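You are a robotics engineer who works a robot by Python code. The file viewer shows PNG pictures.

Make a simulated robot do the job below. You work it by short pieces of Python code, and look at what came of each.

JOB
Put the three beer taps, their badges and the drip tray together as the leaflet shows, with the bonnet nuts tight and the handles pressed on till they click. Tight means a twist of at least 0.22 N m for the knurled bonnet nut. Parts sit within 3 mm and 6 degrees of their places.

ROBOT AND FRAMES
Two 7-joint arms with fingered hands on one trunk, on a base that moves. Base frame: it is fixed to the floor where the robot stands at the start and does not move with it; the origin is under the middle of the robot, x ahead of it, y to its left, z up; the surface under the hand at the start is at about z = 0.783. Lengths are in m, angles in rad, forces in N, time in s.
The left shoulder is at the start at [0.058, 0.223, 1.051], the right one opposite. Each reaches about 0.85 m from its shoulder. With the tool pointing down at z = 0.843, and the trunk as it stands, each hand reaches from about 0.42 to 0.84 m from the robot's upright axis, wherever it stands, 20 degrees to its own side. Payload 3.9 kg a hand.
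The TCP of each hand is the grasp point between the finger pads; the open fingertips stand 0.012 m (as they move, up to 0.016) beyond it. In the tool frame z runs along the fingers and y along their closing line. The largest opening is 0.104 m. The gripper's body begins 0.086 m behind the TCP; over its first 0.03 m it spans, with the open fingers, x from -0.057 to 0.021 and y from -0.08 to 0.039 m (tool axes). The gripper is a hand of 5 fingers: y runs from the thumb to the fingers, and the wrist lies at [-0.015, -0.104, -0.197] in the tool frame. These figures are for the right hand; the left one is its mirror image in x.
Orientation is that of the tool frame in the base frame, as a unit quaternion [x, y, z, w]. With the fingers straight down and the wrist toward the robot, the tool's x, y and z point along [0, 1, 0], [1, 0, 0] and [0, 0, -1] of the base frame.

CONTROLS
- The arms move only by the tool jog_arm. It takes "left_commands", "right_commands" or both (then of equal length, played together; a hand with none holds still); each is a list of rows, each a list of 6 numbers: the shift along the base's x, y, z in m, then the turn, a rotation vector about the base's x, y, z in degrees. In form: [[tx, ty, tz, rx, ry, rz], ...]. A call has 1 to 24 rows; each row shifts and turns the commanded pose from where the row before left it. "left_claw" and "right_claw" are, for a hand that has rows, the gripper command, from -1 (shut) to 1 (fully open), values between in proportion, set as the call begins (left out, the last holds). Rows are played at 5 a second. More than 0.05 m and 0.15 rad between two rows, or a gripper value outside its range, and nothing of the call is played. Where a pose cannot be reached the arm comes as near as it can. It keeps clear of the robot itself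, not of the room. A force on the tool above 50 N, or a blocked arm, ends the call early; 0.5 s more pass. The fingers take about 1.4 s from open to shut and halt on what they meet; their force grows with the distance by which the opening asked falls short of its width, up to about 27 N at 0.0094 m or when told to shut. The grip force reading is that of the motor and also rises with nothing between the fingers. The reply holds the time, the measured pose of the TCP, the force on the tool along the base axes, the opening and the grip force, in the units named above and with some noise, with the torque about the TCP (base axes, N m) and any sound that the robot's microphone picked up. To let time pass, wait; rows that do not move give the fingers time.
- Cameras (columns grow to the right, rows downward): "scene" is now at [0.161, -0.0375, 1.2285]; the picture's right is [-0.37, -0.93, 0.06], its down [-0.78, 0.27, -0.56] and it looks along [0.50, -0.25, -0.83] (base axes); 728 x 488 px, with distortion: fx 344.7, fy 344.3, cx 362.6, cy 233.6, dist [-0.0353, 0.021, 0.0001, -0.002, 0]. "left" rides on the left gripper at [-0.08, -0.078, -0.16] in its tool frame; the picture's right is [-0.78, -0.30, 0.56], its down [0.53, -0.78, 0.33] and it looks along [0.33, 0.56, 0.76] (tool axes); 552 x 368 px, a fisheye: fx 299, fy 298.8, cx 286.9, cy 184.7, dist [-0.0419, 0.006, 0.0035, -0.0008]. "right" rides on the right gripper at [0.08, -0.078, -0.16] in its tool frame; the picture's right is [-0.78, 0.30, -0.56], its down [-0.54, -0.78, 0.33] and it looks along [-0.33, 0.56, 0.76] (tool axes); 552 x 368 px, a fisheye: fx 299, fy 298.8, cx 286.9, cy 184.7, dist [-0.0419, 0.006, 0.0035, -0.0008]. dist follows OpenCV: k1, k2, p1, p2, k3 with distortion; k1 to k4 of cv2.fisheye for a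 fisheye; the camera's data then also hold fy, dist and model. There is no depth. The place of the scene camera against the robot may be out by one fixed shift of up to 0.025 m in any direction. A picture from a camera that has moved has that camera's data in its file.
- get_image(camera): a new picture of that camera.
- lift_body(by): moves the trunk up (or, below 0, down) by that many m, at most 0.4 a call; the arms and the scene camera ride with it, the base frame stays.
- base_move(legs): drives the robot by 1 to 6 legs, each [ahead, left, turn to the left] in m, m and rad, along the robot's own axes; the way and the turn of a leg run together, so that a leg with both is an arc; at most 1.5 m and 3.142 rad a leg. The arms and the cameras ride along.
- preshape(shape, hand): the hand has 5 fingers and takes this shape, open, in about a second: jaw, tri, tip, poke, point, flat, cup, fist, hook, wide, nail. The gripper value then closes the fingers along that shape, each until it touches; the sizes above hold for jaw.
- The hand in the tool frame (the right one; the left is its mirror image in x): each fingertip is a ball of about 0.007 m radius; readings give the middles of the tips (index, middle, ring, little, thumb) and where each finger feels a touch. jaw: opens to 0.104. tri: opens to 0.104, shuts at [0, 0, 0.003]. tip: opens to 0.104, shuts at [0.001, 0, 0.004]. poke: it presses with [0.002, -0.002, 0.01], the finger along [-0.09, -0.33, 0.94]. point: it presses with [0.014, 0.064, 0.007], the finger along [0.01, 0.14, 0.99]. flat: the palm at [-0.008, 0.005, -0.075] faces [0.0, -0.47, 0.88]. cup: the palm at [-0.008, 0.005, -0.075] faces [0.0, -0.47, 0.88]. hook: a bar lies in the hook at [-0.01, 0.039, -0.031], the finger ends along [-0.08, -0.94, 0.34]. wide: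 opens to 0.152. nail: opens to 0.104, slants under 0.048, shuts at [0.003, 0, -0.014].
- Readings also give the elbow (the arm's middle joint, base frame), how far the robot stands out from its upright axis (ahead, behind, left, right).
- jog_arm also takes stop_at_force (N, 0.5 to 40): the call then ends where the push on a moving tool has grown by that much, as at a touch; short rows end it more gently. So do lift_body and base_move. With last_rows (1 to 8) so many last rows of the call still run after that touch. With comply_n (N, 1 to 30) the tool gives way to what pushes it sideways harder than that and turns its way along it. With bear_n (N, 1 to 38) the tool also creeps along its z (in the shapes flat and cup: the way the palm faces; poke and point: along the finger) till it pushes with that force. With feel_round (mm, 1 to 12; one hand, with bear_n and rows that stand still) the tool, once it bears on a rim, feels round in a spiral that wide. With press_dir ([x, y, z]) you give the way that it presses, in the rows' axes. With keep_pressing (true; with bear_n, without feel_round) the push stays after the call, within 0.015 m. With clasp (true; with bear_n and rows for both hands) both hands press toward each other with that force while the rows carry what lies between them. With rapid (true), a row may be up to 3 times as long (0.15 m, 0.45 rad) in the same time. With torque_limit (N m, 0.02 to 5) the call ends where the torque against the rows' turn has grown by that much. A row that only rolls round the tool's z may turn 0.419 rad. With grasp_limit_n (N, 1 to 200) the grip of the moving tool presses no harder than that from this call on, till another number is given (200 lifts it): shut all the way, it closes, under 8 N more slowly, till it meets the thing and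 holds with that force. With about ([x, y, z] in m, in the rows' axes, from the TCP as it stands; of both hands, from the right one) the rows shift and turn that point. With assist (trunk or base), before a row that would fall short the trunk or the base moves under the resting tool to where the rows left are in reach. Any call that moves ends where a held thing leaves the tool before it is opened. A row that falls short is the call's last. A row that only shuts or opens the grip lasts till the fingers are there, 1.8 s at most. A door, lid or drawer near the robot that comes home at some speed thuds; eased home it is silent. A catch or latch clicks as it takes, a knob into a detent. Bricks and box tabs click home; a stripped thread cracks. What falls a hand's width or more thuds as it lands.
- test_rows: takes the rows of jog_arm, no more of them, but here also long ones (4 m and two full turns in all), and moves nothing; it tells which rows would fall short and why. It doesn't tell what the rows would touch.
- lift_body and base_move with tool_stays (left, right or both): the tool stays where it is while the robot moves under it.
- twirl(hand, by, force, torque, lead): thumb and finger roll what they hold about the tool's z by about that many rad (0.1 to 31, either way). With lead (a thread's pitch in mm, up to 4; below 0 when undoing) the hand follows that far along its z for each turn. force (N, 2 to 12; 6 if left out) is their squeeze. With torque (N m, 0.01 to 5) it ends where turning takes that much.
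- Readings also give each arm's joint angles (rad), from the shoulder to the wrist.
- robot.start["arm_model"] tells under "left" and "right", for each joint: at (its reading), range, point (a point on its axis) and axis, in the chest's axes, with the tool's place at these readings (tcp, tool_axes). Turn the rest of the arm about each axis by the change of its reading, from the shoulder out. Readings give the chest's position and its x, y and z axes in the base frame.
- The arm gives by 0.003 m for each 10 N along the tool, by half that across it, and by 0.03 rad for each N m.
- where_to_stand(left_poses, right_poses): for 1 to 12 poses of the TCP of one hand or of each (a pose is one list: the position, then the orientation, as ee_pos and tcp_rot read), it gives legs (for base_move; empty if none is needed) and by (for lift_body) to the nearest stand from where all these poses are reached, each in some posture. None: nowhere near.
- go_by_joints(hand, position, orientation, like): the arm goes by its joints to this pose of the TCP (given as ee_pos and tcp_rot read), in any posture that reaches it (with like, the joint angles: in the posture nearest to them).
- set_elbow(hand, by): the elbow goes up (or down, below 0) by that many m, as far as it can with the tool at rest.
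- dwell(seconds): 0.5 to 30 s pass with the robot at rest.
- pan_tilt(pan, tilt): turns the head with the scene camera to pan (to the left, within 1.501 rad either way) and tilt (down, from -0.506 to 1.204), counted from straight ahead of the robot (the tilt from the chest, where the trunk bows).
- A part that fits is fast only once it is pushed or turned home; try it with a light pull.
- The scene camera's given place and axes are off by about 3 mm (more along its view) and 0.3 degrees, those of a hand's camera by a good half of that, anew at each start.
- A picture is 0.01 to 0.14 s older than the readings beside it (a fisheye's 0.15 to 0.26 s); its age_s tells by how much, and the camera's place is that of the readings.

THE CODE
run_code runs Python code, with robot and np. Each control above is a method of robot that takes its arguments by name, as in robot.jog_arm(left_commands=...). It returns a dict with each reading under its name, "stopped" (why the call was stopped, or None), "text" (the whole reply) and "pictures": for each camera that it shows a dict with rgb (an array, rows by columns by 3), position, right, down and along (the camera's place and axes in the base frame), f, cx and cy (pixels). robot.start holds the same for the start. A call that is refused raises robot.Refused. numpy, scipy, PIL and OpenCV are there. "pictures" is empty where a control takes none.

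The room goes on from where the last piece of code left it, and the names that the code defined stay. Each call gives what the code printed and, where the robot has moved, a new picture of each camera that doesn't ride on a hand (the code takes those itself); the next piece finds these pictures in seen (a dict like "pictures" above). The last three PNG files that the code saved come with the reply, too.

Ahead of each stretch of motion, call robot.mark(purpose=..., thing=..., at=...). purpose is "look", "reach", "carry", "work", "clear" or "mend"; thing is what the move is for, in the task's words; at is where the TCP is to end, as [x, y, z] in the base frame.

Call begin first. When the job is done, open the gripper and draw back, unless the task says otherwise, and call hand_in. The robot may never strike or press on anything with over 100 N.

Request:
begin()

```text
The code runs in /workdir/runs/start0.
clock: 0.0
left_ee_pos: [0.5423, 0.0662, 1.1254]
left_tcp_rot: [0.707, 0.707, 0.0, -0.001]
left_ft_force: [-0.7, 0.0, 0.6]
left_torque: [0.01, 0.04, 0.04]
left_gripper_width: 0.1034
left_gripper_force: 0.0
left_shape: jaw
left_fingertips: [[-0.0067, 0.0582, 0.0035], [0.0112, 0.0585, 0.004], [0.0288, 0.0598, -0.0005], [0.043, 0.0567, -0.019], [-0.0002, -0.0588, 0.0017]]
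left_joint angles: [2.117, 0.387, -1.206, 1.515, -1.84, 1.81, -2.091]
left_elbow: [0.3427, 0.3293, 1.1704]
right_ee_pos: [0.4134, -0.2879, 1.1646]
right_tcp_rot: [0.707, 0.708, 0.0, -0.001]
right_ft_force: [-0.7, -0.2, -0.2]
right_torque: [0.03, -0.04, 0.03]
right_gripper_width: 0.1036
right_gripper_force: 0.1
right_shape: jaw
right_fingertips: [[0.0064, 0.0579, 0.0036], [-0.0105, 0.0588, 0.0039], [-0.0274, 0.0597, 0.0002], [-0.0432, 0.0569, -0.0196], [-0.0006, -0.0591, 0.0028]]
right_joint angles: [2.168, 1.002, -0.962, 1.866, -1.56, 2.011, -2.313]
right_elbow: [0.2252, -0.4933, 1.1387]
trunk travel left (down, up): [-0.175, 0.216]
robot x, y, heading: [-0.0019, -0.0013, 0.001]
stands out: [0.617, 0.424, 0.404, 0.569]
chest position: [0.0199, -0.0009, 1.056]
chest axes: [[0.9857, 0.0002, -0.1684], [0.0, 1.0, 0.0011], [0.1684, -0.0011, 0.9857]]
head pan, tilt: [-0.384, 0.82]
at 0 s; pictures: scene
```

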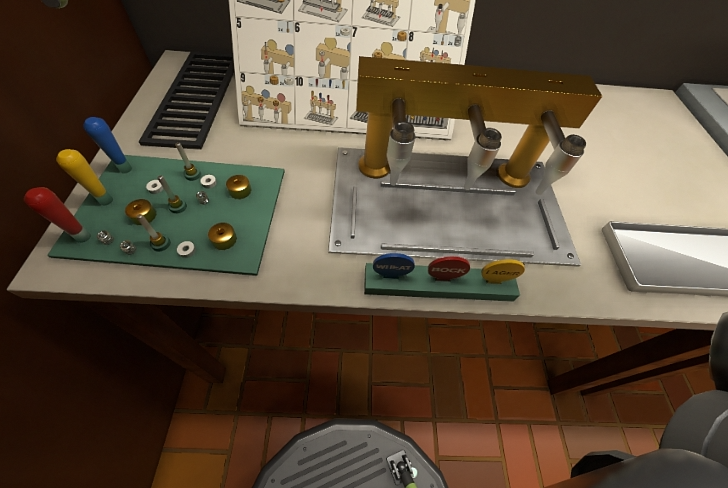

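```python
import json
print(robot.start.keys())
print(robot.start['text'])
print({k:(v if k!='rgb' else v.shape) for k,v in robot.start['pictures']['scene'].items()})
print(robot.start['arm_model'])
from PIL import Image
im=robot.start['pictures']['scene']['rgb']
Image.fromarray(im).resize((728*2,488*2),Image.LANCZOS).save('s.png')
for c in ['left','right']:
    r=robot.get_image(camera=c)
    print(r['text'])
    p=r['pictures'][c]
    print({k:(v if k!='rgb' else v.shape) for k,v in p.items()})
    Image.fromarray(p['rgb']).resize((552*2,368*2),Image.LANCZOS).save(c+'.png')
```

```text
dict_keys(['stopped', 'text', 'clock', 'left_ee_pos', 'left_tcp_rot', 'left_ft_force', 'left_torque', 'left_gripper_width', 'left_gripper_force', 'left_shape', 'left_fingertips', 'left_joint angles', 'left_elbow', 'right_ee_pos', 'right_tcp_rot', 'right_ft_force', 'right_torque', 'right_gripper_width', 'right_gripper_force', 'right_shape', 'right_fingertips', 'right_joint angles', 'right_elbow', 'trunk travel left (down, up)', 'robot x, y, heading', 'stands out', 'chest position', 'chest axes', 'head pan, tilt', 'pictures', 'arm_model'])
clock: 0.0
left_ee_pos: [0.5423, 0.0662, 1.1254]
left_tcp_rot: [0.707, 0.707, 0.0, -0.001]
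left_ft_force: [-0.7, 0.0, 0.6]
left_torque: [0.01, 0.04, 0.04]
left_gripper_width: 0.1034
left_gripper_force: 0.0
left_shape: jaw
left_fingertips: [[-0.0067, 0.0582, 0.0035], [0.0112, 0.0585, 0.004], [0.0288, 0.0598, -0.0005], [0.043, 0.0567, -0.019], [-0.0002, -0.0588, 0.0017]]
left_joint angles: [2.117, 0.387, -1.206, 1.515, -1.84, 1.81, -2.091]
left_elbow: [0.3427, 0.3293, 1.1704]
right_ee_pos: [0.4134, -0.2879, 1.1646]
right_tcp_rot: [0.707, 0.708, 0.0, -0.001]
right_ft_force: [-0.7, -0.2, -0.2]
right_torque: [0.03, -0.04, 0.03]
right_gripper_width: 0.1036
right_gripper_force: 0.1
right_shape: jaw
right_fingertips: [[0.0064, 0.0579, 0.0036], [-0.0105, 0.0588, 0.0039], [-0.0274, 0.0597, 0.0002], [-0.0432, 0.0569, -0.0196], [-0.0006, -0.0591, 0.0028]]
right_joint angles: [2.168, 1.002, -0.962, 1.866, -1.56, 2.011, -2.313]
right_elbow: [0.2252, -0.4933, 1.1387]
trunk travel left (down, up): [-0.175, 0.216]
robot x, y, heading: [-0.0019, -0.0013, 0.001]
stands out: [0.617, 0.424, 0.404, 0.569]
chest position: [0.0199, -0.0009, 1.056]
chest axes: [[0.9857, 0.0002, -0.1684], [0.0, 1.0, 0.0011], [0.1684, -0.0011, 0.9857]]
head pan, tilt: [-0.384, 0.82]
{'position': array([ 0.161 , -0.0375,  1.2285]), 'right': array([-0.3688, -0.9274,  0.062 ]), 'down': array([-0.783 ,  0.2741, -0.5585]), 'along': array([ 0.5009, -0.2545, -0.8272]), 'f': 344.7, 'cx': 362.6, 'cy': 233.6, 'fy': 344.3, 'dist': array([-0.0353,  0.021 ,  0.0001, -0.002 ,  0.    ]), 'model': 'radial', 'age_s': 0.023, 'rgb': (488, 728, 3)}
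{'left': {'at': [2.11778, 0.38781, -1.20637, 1.51547, -1.83923, 1.80973, -2.0916], 'range': [[-1.15192, 2.96706], [-0.40143, 2.56563], [-2.56563, 2.56563], [0.03491, 2.51327], [-2.86234, 2.86234], [-2.00713, 2.00713], [-3.00197, 3.00197]], 'point': [[0.038, 0.1547, 0.0002], [0.038, 0.2242, 0.0001], [0.1156, 0.2614, 0.0476], [0.2991, 0.3309, 0.168], [0.3301, 0.258, 0.2269], [0.3628, 0.0848, 0.3329], [0.4028, 0.0847, 0.2952]], 'axis': [[-0.0002, -1.0, 0.0011], [-0.5216, 0.001, 0.8532], [-0.7899, -0.3786, -0.4825], [0.6023, -0.3308, -0.7265], [-0.1589, 0.8422, -0.5153], [0.5945, 0.4983, 0.631], [-0.7282, 0.0009, 0.6854]], 'slides': [False, False, False, False, False, False, False], 'tcp': [0.4991, 0.0696, 0.1562], 'tool_axes': [[0.0001, 1.0, -0.0012], [0.9856, 0.0001, 0.1691], [0.1691, -0.0012, -0.9856]]}, 'right': {'at': [2.1684, 1.00234, -0.96168, 1.86576, -1.5612, 2.01149, -2.31186], 'range': [[-1.15192, 2.96706], [-0.40143, 2.56563], [-2.56563, 2.56563], [0.03491, 2.51327], [-2.86234, 2.86234], [-2.00713, 2.00713], [-3.00197, 3.00197]], 'point': [[0.0379, -0.1524, 0.0005], [0.0379, -0.2219, 0.0006], [0.0816, -0.3047, 0.0306], [0.1884, -0.4891, 0.1177], [0.2088, -0.4379, 0.1997], [0.231, -0.3006, 0.3511], [0.2711, -0.3006, 0.3134]], 'axis': [[-0.0002, -1.0, 0.0011], [0.5642, -0.001, -0.8256], [0.4443, -0.8425, 0.3046], [-0.8609, -0.3074, 0.4054], [0.108, 0.6681, 0.7362], [-0.5054, 0.6746, -0.538], [0.7282, -0.001, -0.6853]], 'slides': [False, False, False, False, False, False, False], 'tcp': [0.3673, -0.2858, 0.1744], 'tool_axes': [[0.0002, 1.0, -0.0012], [0.9856, 0.0, 0.1691], [0.1691, -0.0012, -0.9856]]}}
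taken
{'position': array([ 0.4625, -0.0135,  1.2866]), 'right': array([-0.2969, -0.7756, -0.5571]), 'down': array([-0.7765,  0.5355, -0.3318]), 'along': array([ 0.5557,  0.3342, -0.7613]), 'f': 299.0, 'cx': 286.9, 'cy': 184.7, 'fy': 298.8, 'dist': array([-0.0419,  0.006 ,  0.0035, -0.0008]), 'model': 'fisheye', 'age_s': 0.229, 'rgb': (368, 552, 3)}
taken
{'position': array([ 0.3366, -0.2086,  1.3258]), 'right': array([ 0.2966, -0.7758,  0.557 ]), 'down': array([-0.7767, -0.5353, -0.3319]), 'along': array([ 0.5557, -0.3342, -0.7614]), 'f': 299.0, 'cx': 286.9, 'cy': 184.7, 'fy': 298.8, 'dist': array([-0.0419,  0.006 ,  0.0035, -0.0008]), 'model': 'fisheye', 'age_s': 0.2, 'rgb': (368, 552, 3)}
at 0 s; pictures: s.png, left.png, right.png
```

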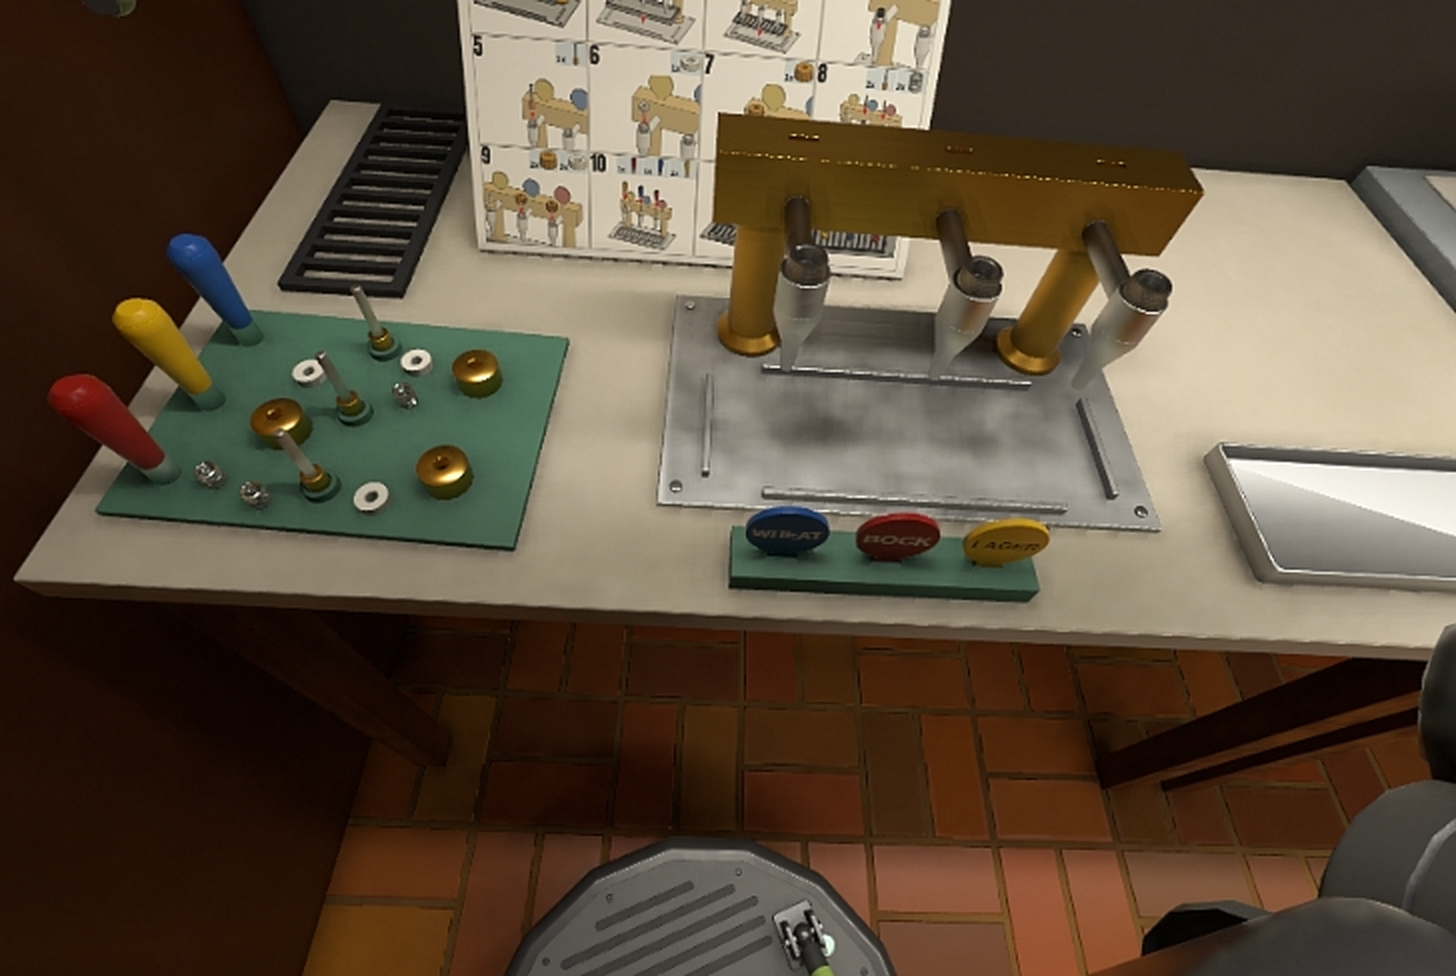

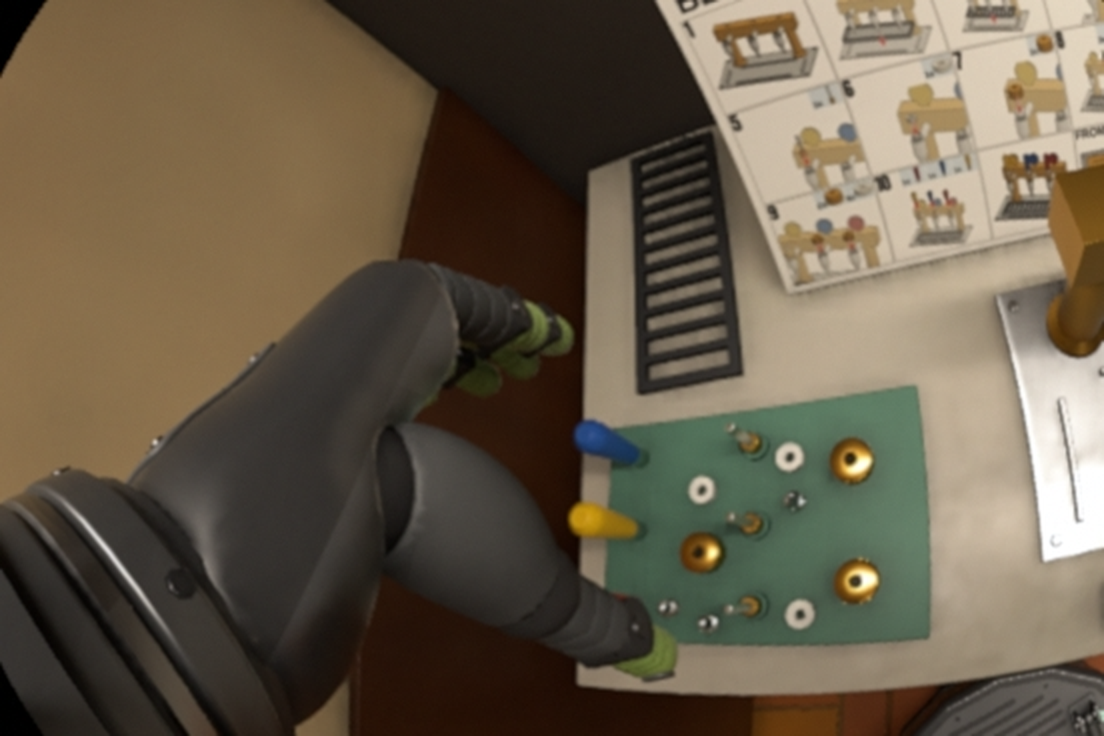

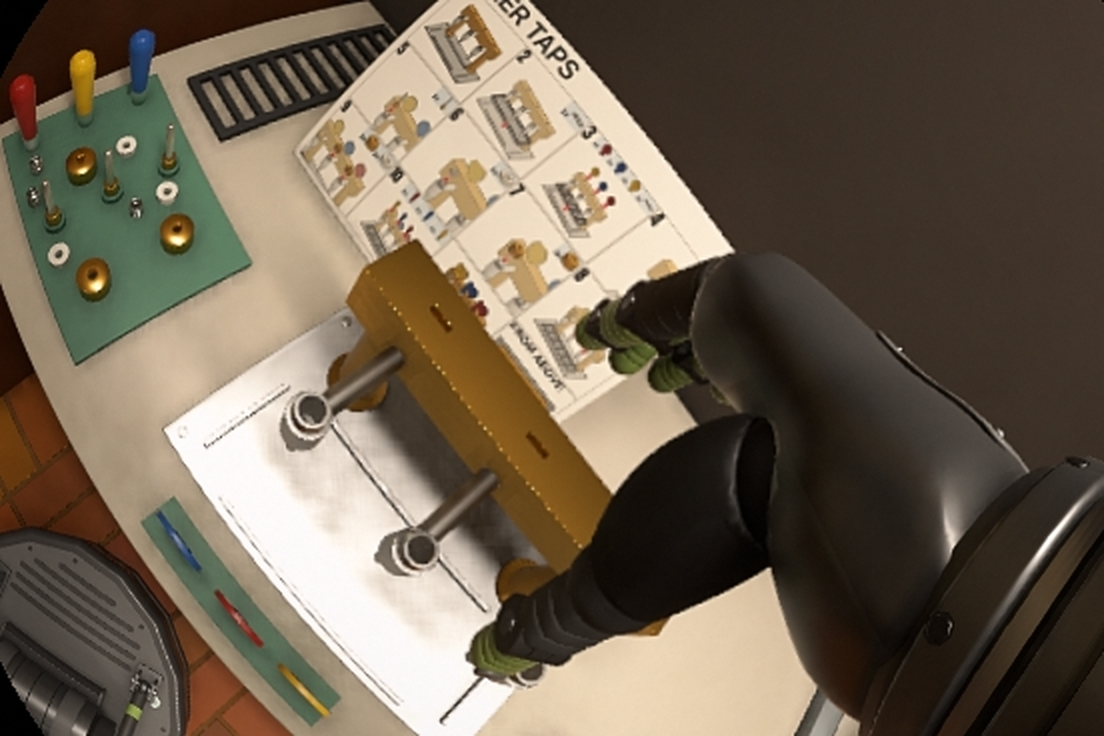

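```python
import cv2
def save(im,name,scale=2,box=None):
    if isinstance(im,dict): im=im['rgb']
    I=Image.fromarray(im)
    if box is not None: I=I.crop(box)
    I.resize((int(I.width*scale),int(I.height*scale)),Image.LANCZOS).save(name)
S0=robot.start['pictures']['scene']
L0=robot.get_image(camera='left')['pictures']['left']
R0=robot.get_image(camera='right')['pictures']['right']
robot.mark(purpose='look',thing='leaflet',at=[0.4134,-0.2879,1.1646])
r=robot.pan_tilt(pan=-0.30,tilt=0.35)
print(r['text'])
S1=robot.get_image(camera='scene')['pictures']['scene']
save(S1,'s.png',2)
```

```text
clock: 1.3
left_ee_pos: [0.5422, 0.0659, 1.1252]
left_tcp_rot: [0.707, 0.707, 0.0, -0.001]
left_ft_force: [-0.1, -0.1, -1.1]
left_torque: [0.02, -0.03, 0.02]
left_gripper_width: 0.1034
left_gripper_force: 0.1
left_shape: jaw
left_fingertips: [[-0.0067, 0.0582, 0.0035], [0.0112, 0.0585, 0.004], [0.0288, 0.0598, -0.0005], [0.043, 0.0567, -0.019], [-0.0002, -0.0588, 0.0017]]
left_joint angles: [2.119, 0.387, -1.208, 1.515, -1.84, 1.81, -2.091]
left_elbow: [0.3417, 0.3258, 1.1722]
right_ee_pos: [0.4131, -0.2874, 1.1642]
right_tcp_rot: [0.707, 0.708, 0.0, -0.001]
right_ft_force: [0.5, -0.5, -0.6]
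right_torque: [0.0, 0.02, 0.04]
right_gripper_width: 0.1036
right_gripper_force: 0.1
right_shape: jaw
right_fingertips: [[0.0064, 0.0579, 0.0036], [-0.0105, 0.0588, 0.0039], [-0.0274, 0.0597, 0.0002], [-0.0432, 0.0569, -0.0196], [-0.0006, -0.0591, 0.0028]]
right_joint angles: [2.168, 1.002, -0.962, 1.868, -1.56, 2.011, -2.309]
right_elbow: [0.2252, -0.4933, 1.1387]
trunk travel left (down, up): [-0.175, 0.216]
robot x, y, heading: [-0.0019, -0.0013, 0.001]
stands out: [0.617, 0.424, 0.403, 0.569]
chest position: [0.0198, -0.0009, 1.056]
chest axes: [[0.9857, 0.0002, -0.1684], [0.0, 1.0, 0.0011], [0.1684, -0.0011, 0.9857]]
head pan, tilt: [-0.302, 0.349]
at 1 s; pictures: scene, s.png
```

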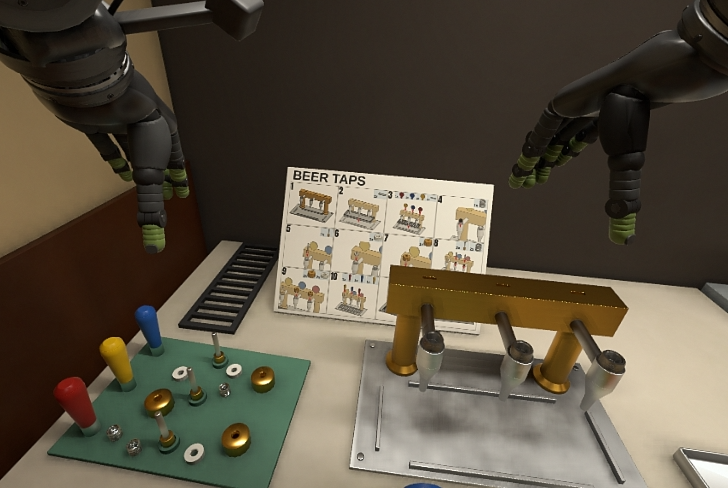

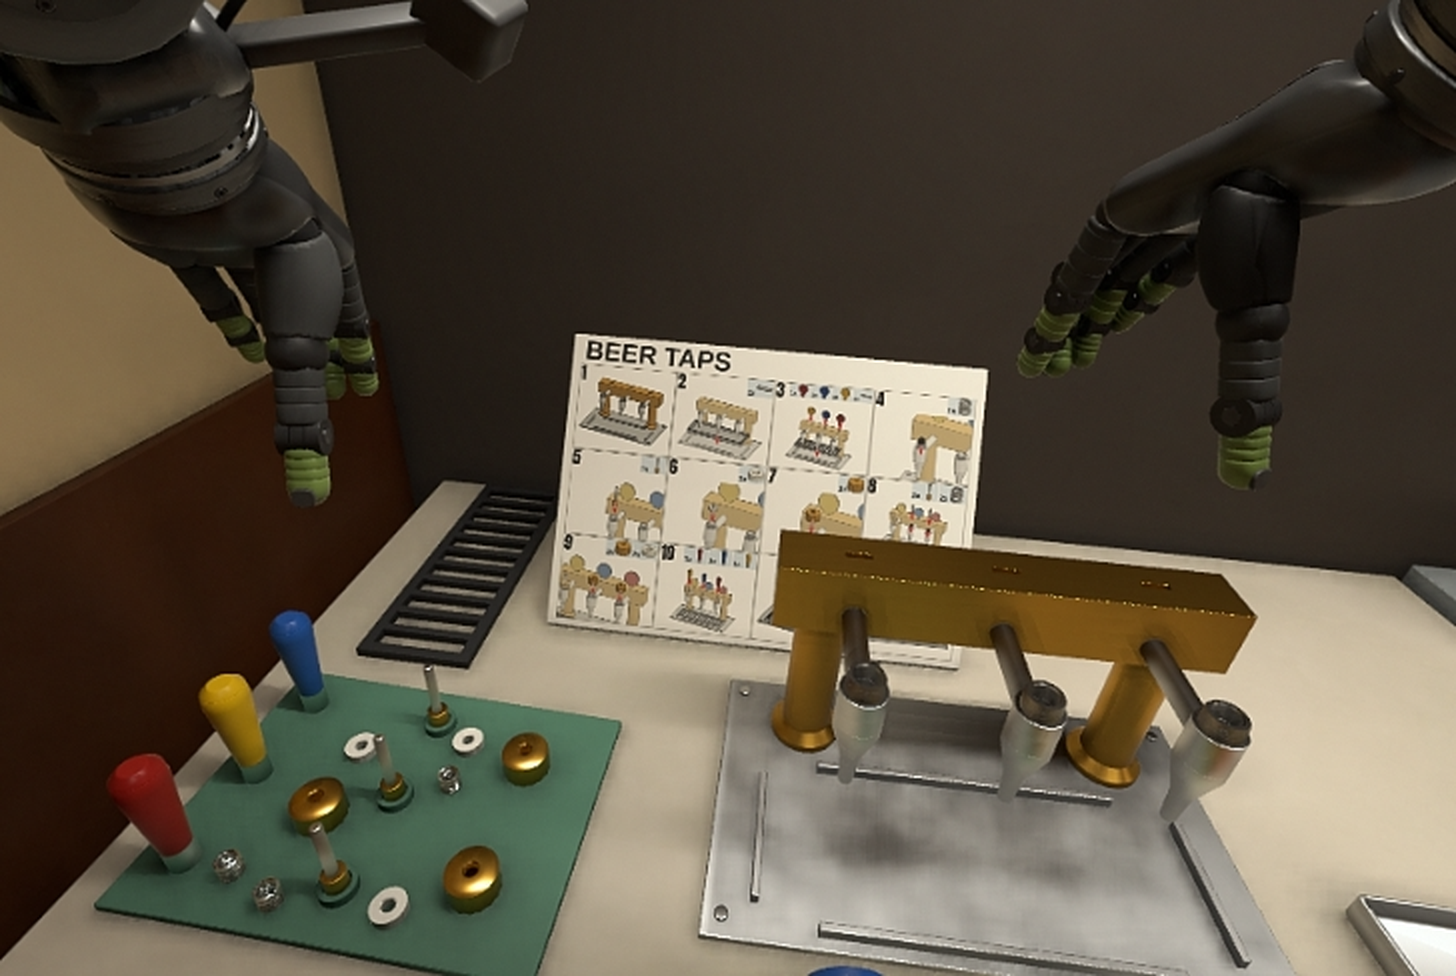

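```python
def grab(cam,n=1):
    ps=[robot.get_image(camera=cam)['pictures'][cam] for i in range(n)]
    p=dict(ps[-1]); 
    p['rgbf']=np.mean([q['rgb'].astype(np.float32) for q in ps],axis=0)
    p['rgb']=p['rgbf'].round().astype(np.uint8)
    for k in ['position','right','down','along']:
        p[k]=np.mean([q[k] for q in ps],axis=0)
    return p
S1=grab('scene',8)
save(S1,'s.png',6,(268,160,500,340))
R0=grab('right',8); L0=grab('left',8)
save(R0,'r.png',5,(140,0,380,220))
save(L0,'l.png',5,(320,0,552,160))
print(robot.get_image(camera='scene')['text'])
```

```text
taken
at 1 s; pictures: s.png, r.png, l.png
```

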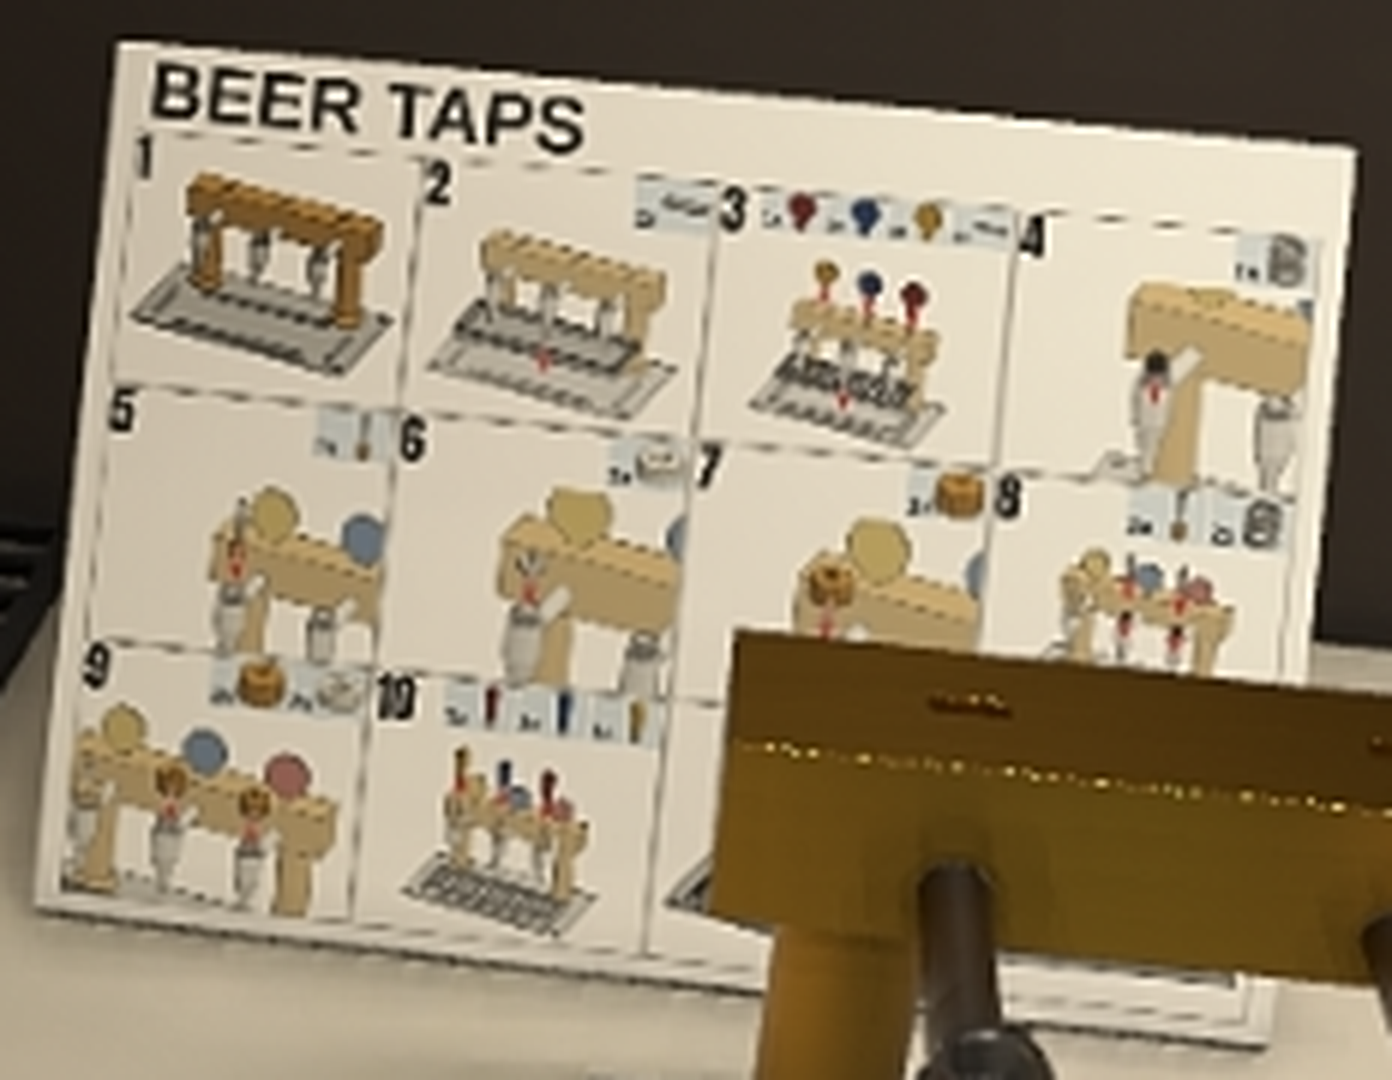

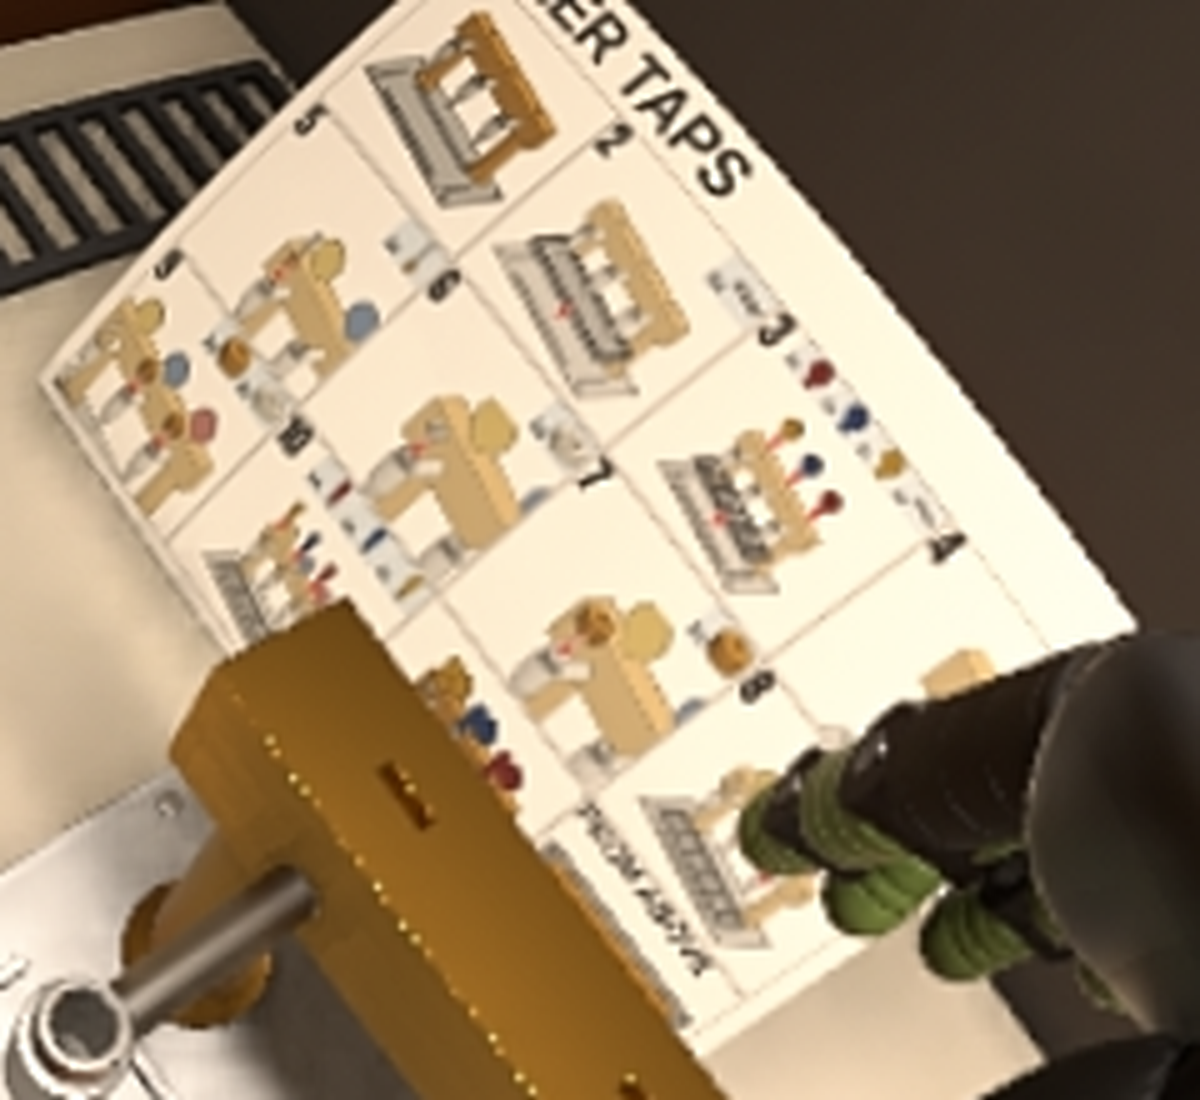

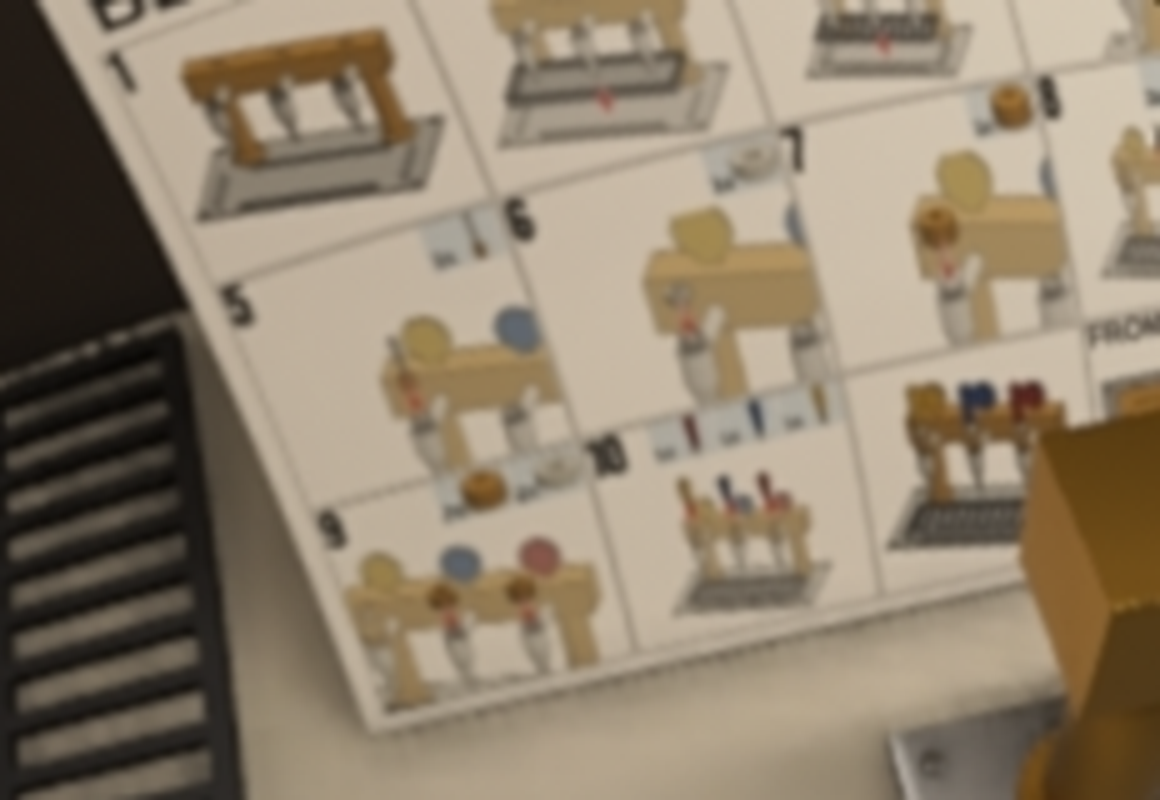

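```python
from scipy.spatial.transform import Rotation as Rot
np.set_printoptions(precision=4,suppress=True,linewidth=160)
def Kof(p): return np.array([[p['f'],0,p['cx']],[0,p['fy'],p['cy']],[0,0,1.]])
def Rof(p):
    M=np.array([p['right'],p['down'],p['along']]).T
    U,_,V=np.linalg.svd(M); return U@V
def ray(p,uv):
    uv=np.array(uv,float).reshape(-1,1,2)
    if p['model']=='fisheye': n=cv2.fisheye.undistortPoints(uv,Kof(p),np.array(p['dist'],float))
    else: n=cv2.undistortPoints(uv,Kof(p),np.array(p['dist'],float))
    n=n.reshape(-1,2); d=np.c_[n,np.ones(len(n))]@Rof(p).T
    d/=np.linalg.norm(d,axis=1)[:,None]
    return d if len(d)>1 else d[0]
def proj(p,X):
    X=np.array(X,float).reshape(-1,3); c=(X-p['position'])@Rof(p)
    if p['model']=='fisheye': u,_=cv2.fisheye.projectPoints(c.reshape(-1,1,3),np.zeros(3),np.zeros(3),Kof(p),np.array(p['dist'],float))
    else: u,_=cv2.projectPoints(c,np.zeros(3),np.zeros(3),Kof(p),np.array(p['dist'],float))
    u=u.reshape(-1,2); return u if len(u)>1 else u[0]
def onz(p,uv,z):
    d=ray(p,uv); 
    if d.ndim==1: return p['position']+d*(z-p['position'][2])/d[2]
    return p['position']+d*((z-p['position'][2])/d[:,2])[:,None]
def tri(obs):
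    A=np.zeros((3,3));b=np.zeros(3)
    for p,uv in obs:
        d=ray(p,uv);M=np.eye(3)-np.outer(d,d);A+=M;b+=M@p['position']
    X=np.linalg.solve(A,b)
    return X,[np.round(proj(p,X)-np.array(uv),1) for p,uv in obs]
def crop(p,box,scale,name,grid=10,pts=None,gamma=1.0):
    im=p['rgb']
    if gamma!=1.0: im=(255*(im/255.)**gamma).astype(np.uint8)
    I=Image.fromarray(im).crop(box); I=I.resize((int(I.width*scale),int(I.height*scale)),Image.BICUBIC)
    a=np.array(I)
    f=lambda u,v:(int(round((u+0.5-box[0])*scale)),int(round((v+0.5-box[1])*scale)))
    if grid:
        for u in range((box[0]//grid+1)*grid,box[2],grid):
            x=f(u,0)[0]; cv2.line(a,(x,0),(x,8),(0,255,255),1); cv2.putText(a,str(u),(x-12,20),0,0.4,(0,255,255),1)
        for v in range((box[1]//grid+1)*grid,box[3],grid):
            y=f(0,v)[1]; cv2.line(a,(0,y),(8,y),(0,255,255),1); cv2.putText(a,str(v),(10,y+4),0,0.4,(0,255,255),1)
        for u in range((box[0]//grid+1)*grid,box[2],grid):
            for v in range((box[1]//grid+1)*grid,box[3],grid):
                cv2.circle(a,f(u,v),1,(0,255,255),-1)
    if pts is not None:
        for u,v in np.array(pts).reshape(-1,2):
            if np.isfinite(u) and abs(u)<5000 and abs(v)<5000: cv2.circle(a,f(u,v),2,(255,0,255),-1)
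    if name: Image.fromarray(a).save(name)
    return a
r=robot.pan_tilt(pan=-0.80,tilt=0.70)
S2=grab('scene',8)
save(S2,'s.png',2)
print(onz(S0,[[8,290],[727,328],[165,50],[672,90]],0.783))
print(onz(S0,[[329,251],[581,265],[338,148]],0.786))
```

```text
[[ 0.5023  0.3029  0.783 ]
 [ 0.1055 -0.6098  0.783 ]
 [ 1.0626  0.069   0.783 ]
 [ 0.5751 -1.0572  0.783 ]]
[[ 0.4164 -0.1147  0.786 ]
 [ 0.2619 -0.473   0.786 ]
 [ 0.6225 -0.2015  0.786 ]]
at 3 s; pictures: scene, s.png
```

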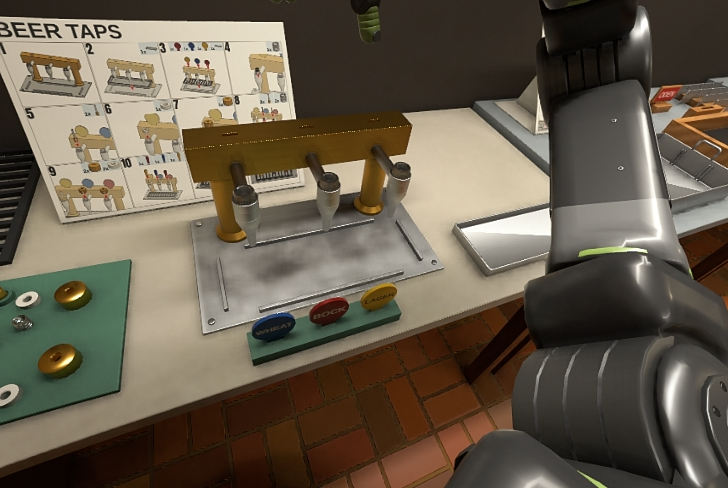

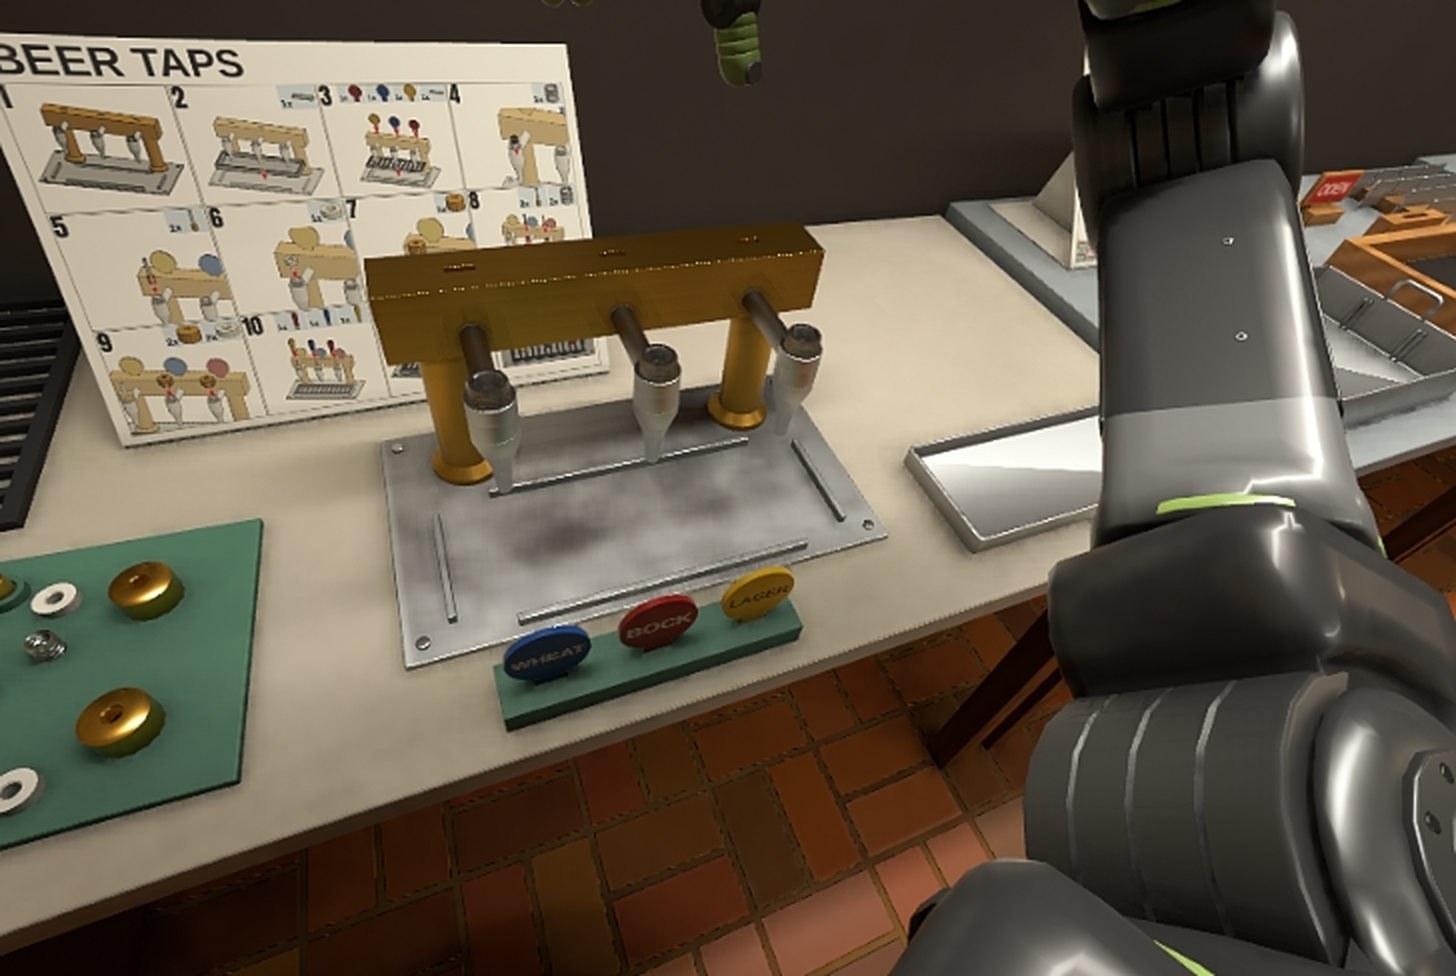

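```python
crop(S0,(10,105,300,285),5,'a.png')
crop(L0,(275,185,480,335),7,'b.png')
crop(R0,(0,5,140,190),7,'c.png')
```

```text
at 3 s; pictures: a.png, b.png, c.png
```

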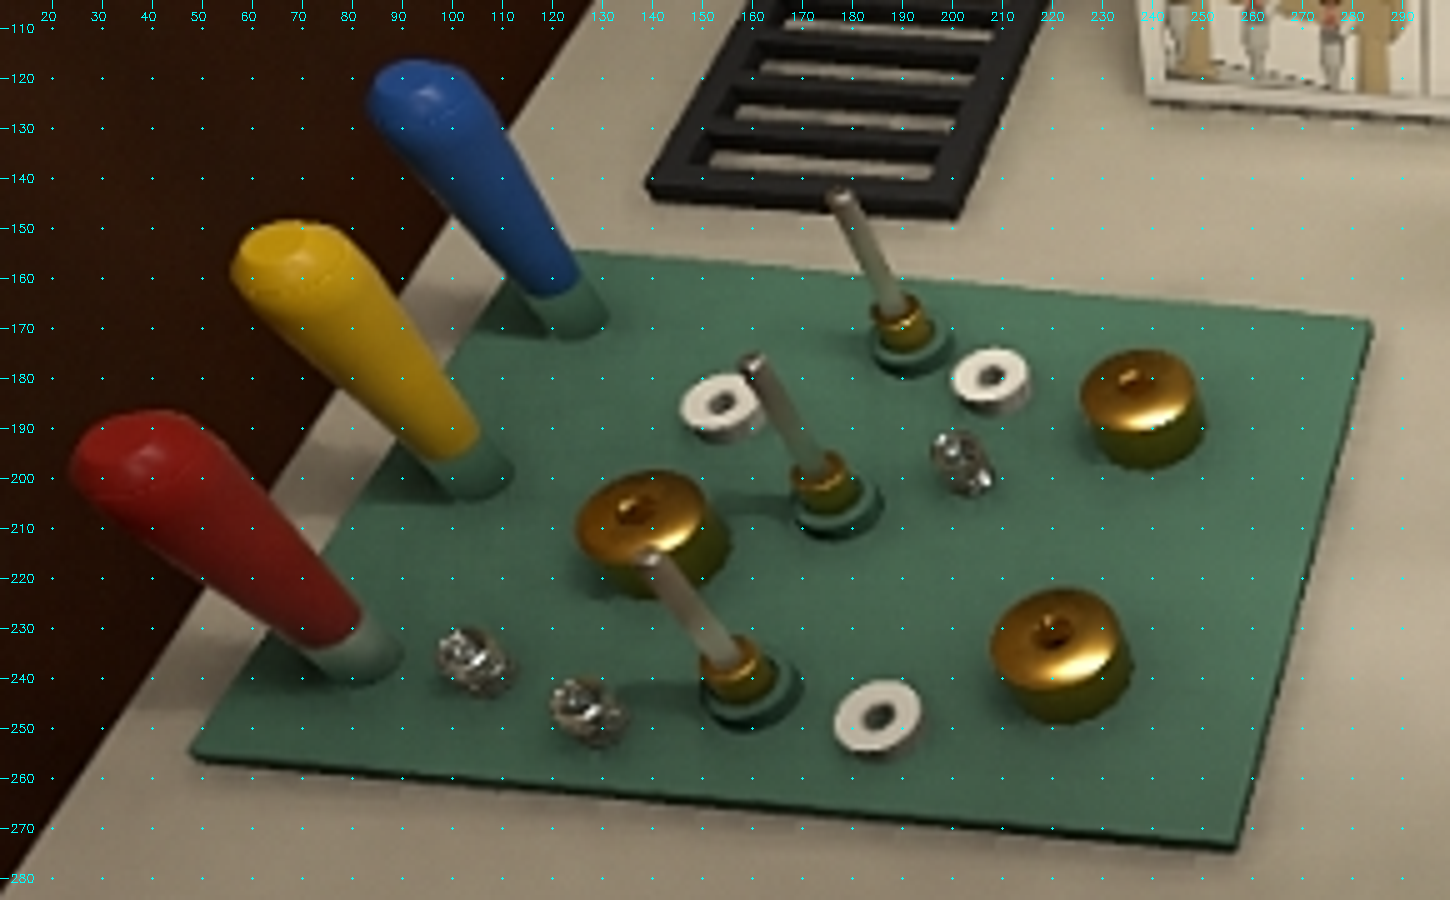

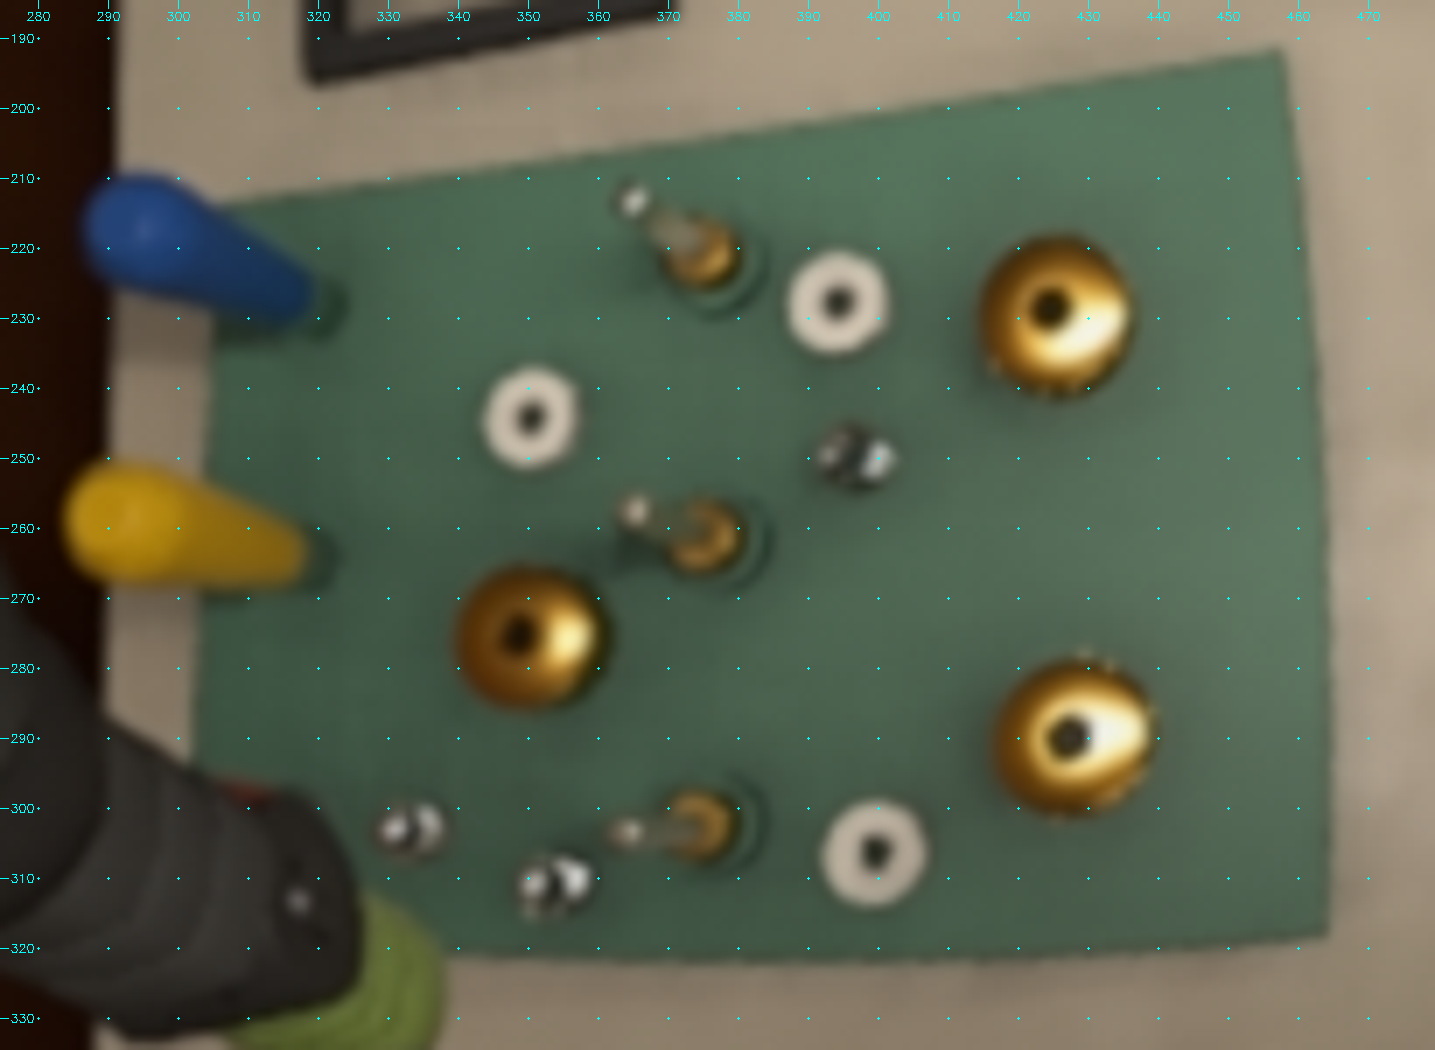

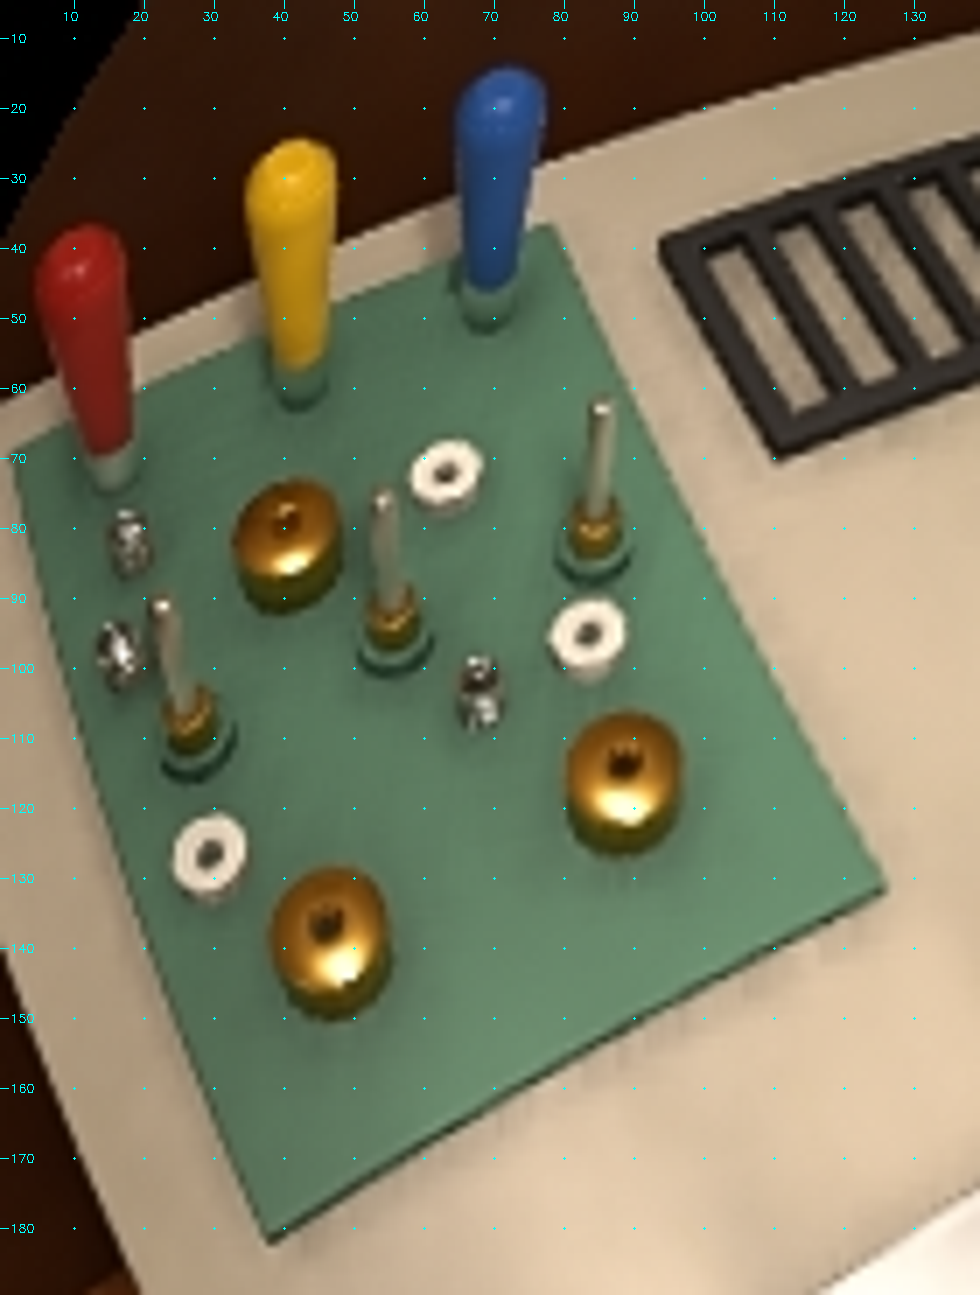

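```python
crop(S0,(320,45,620,310),4.5,'a.png')
crop(R0,(60,110,340,368),5,'b.png')
crop(S2,(175,100,460,375),5,'c.png')
```

```text
at 3 s; pictures: a.png, b.png, c.png
```

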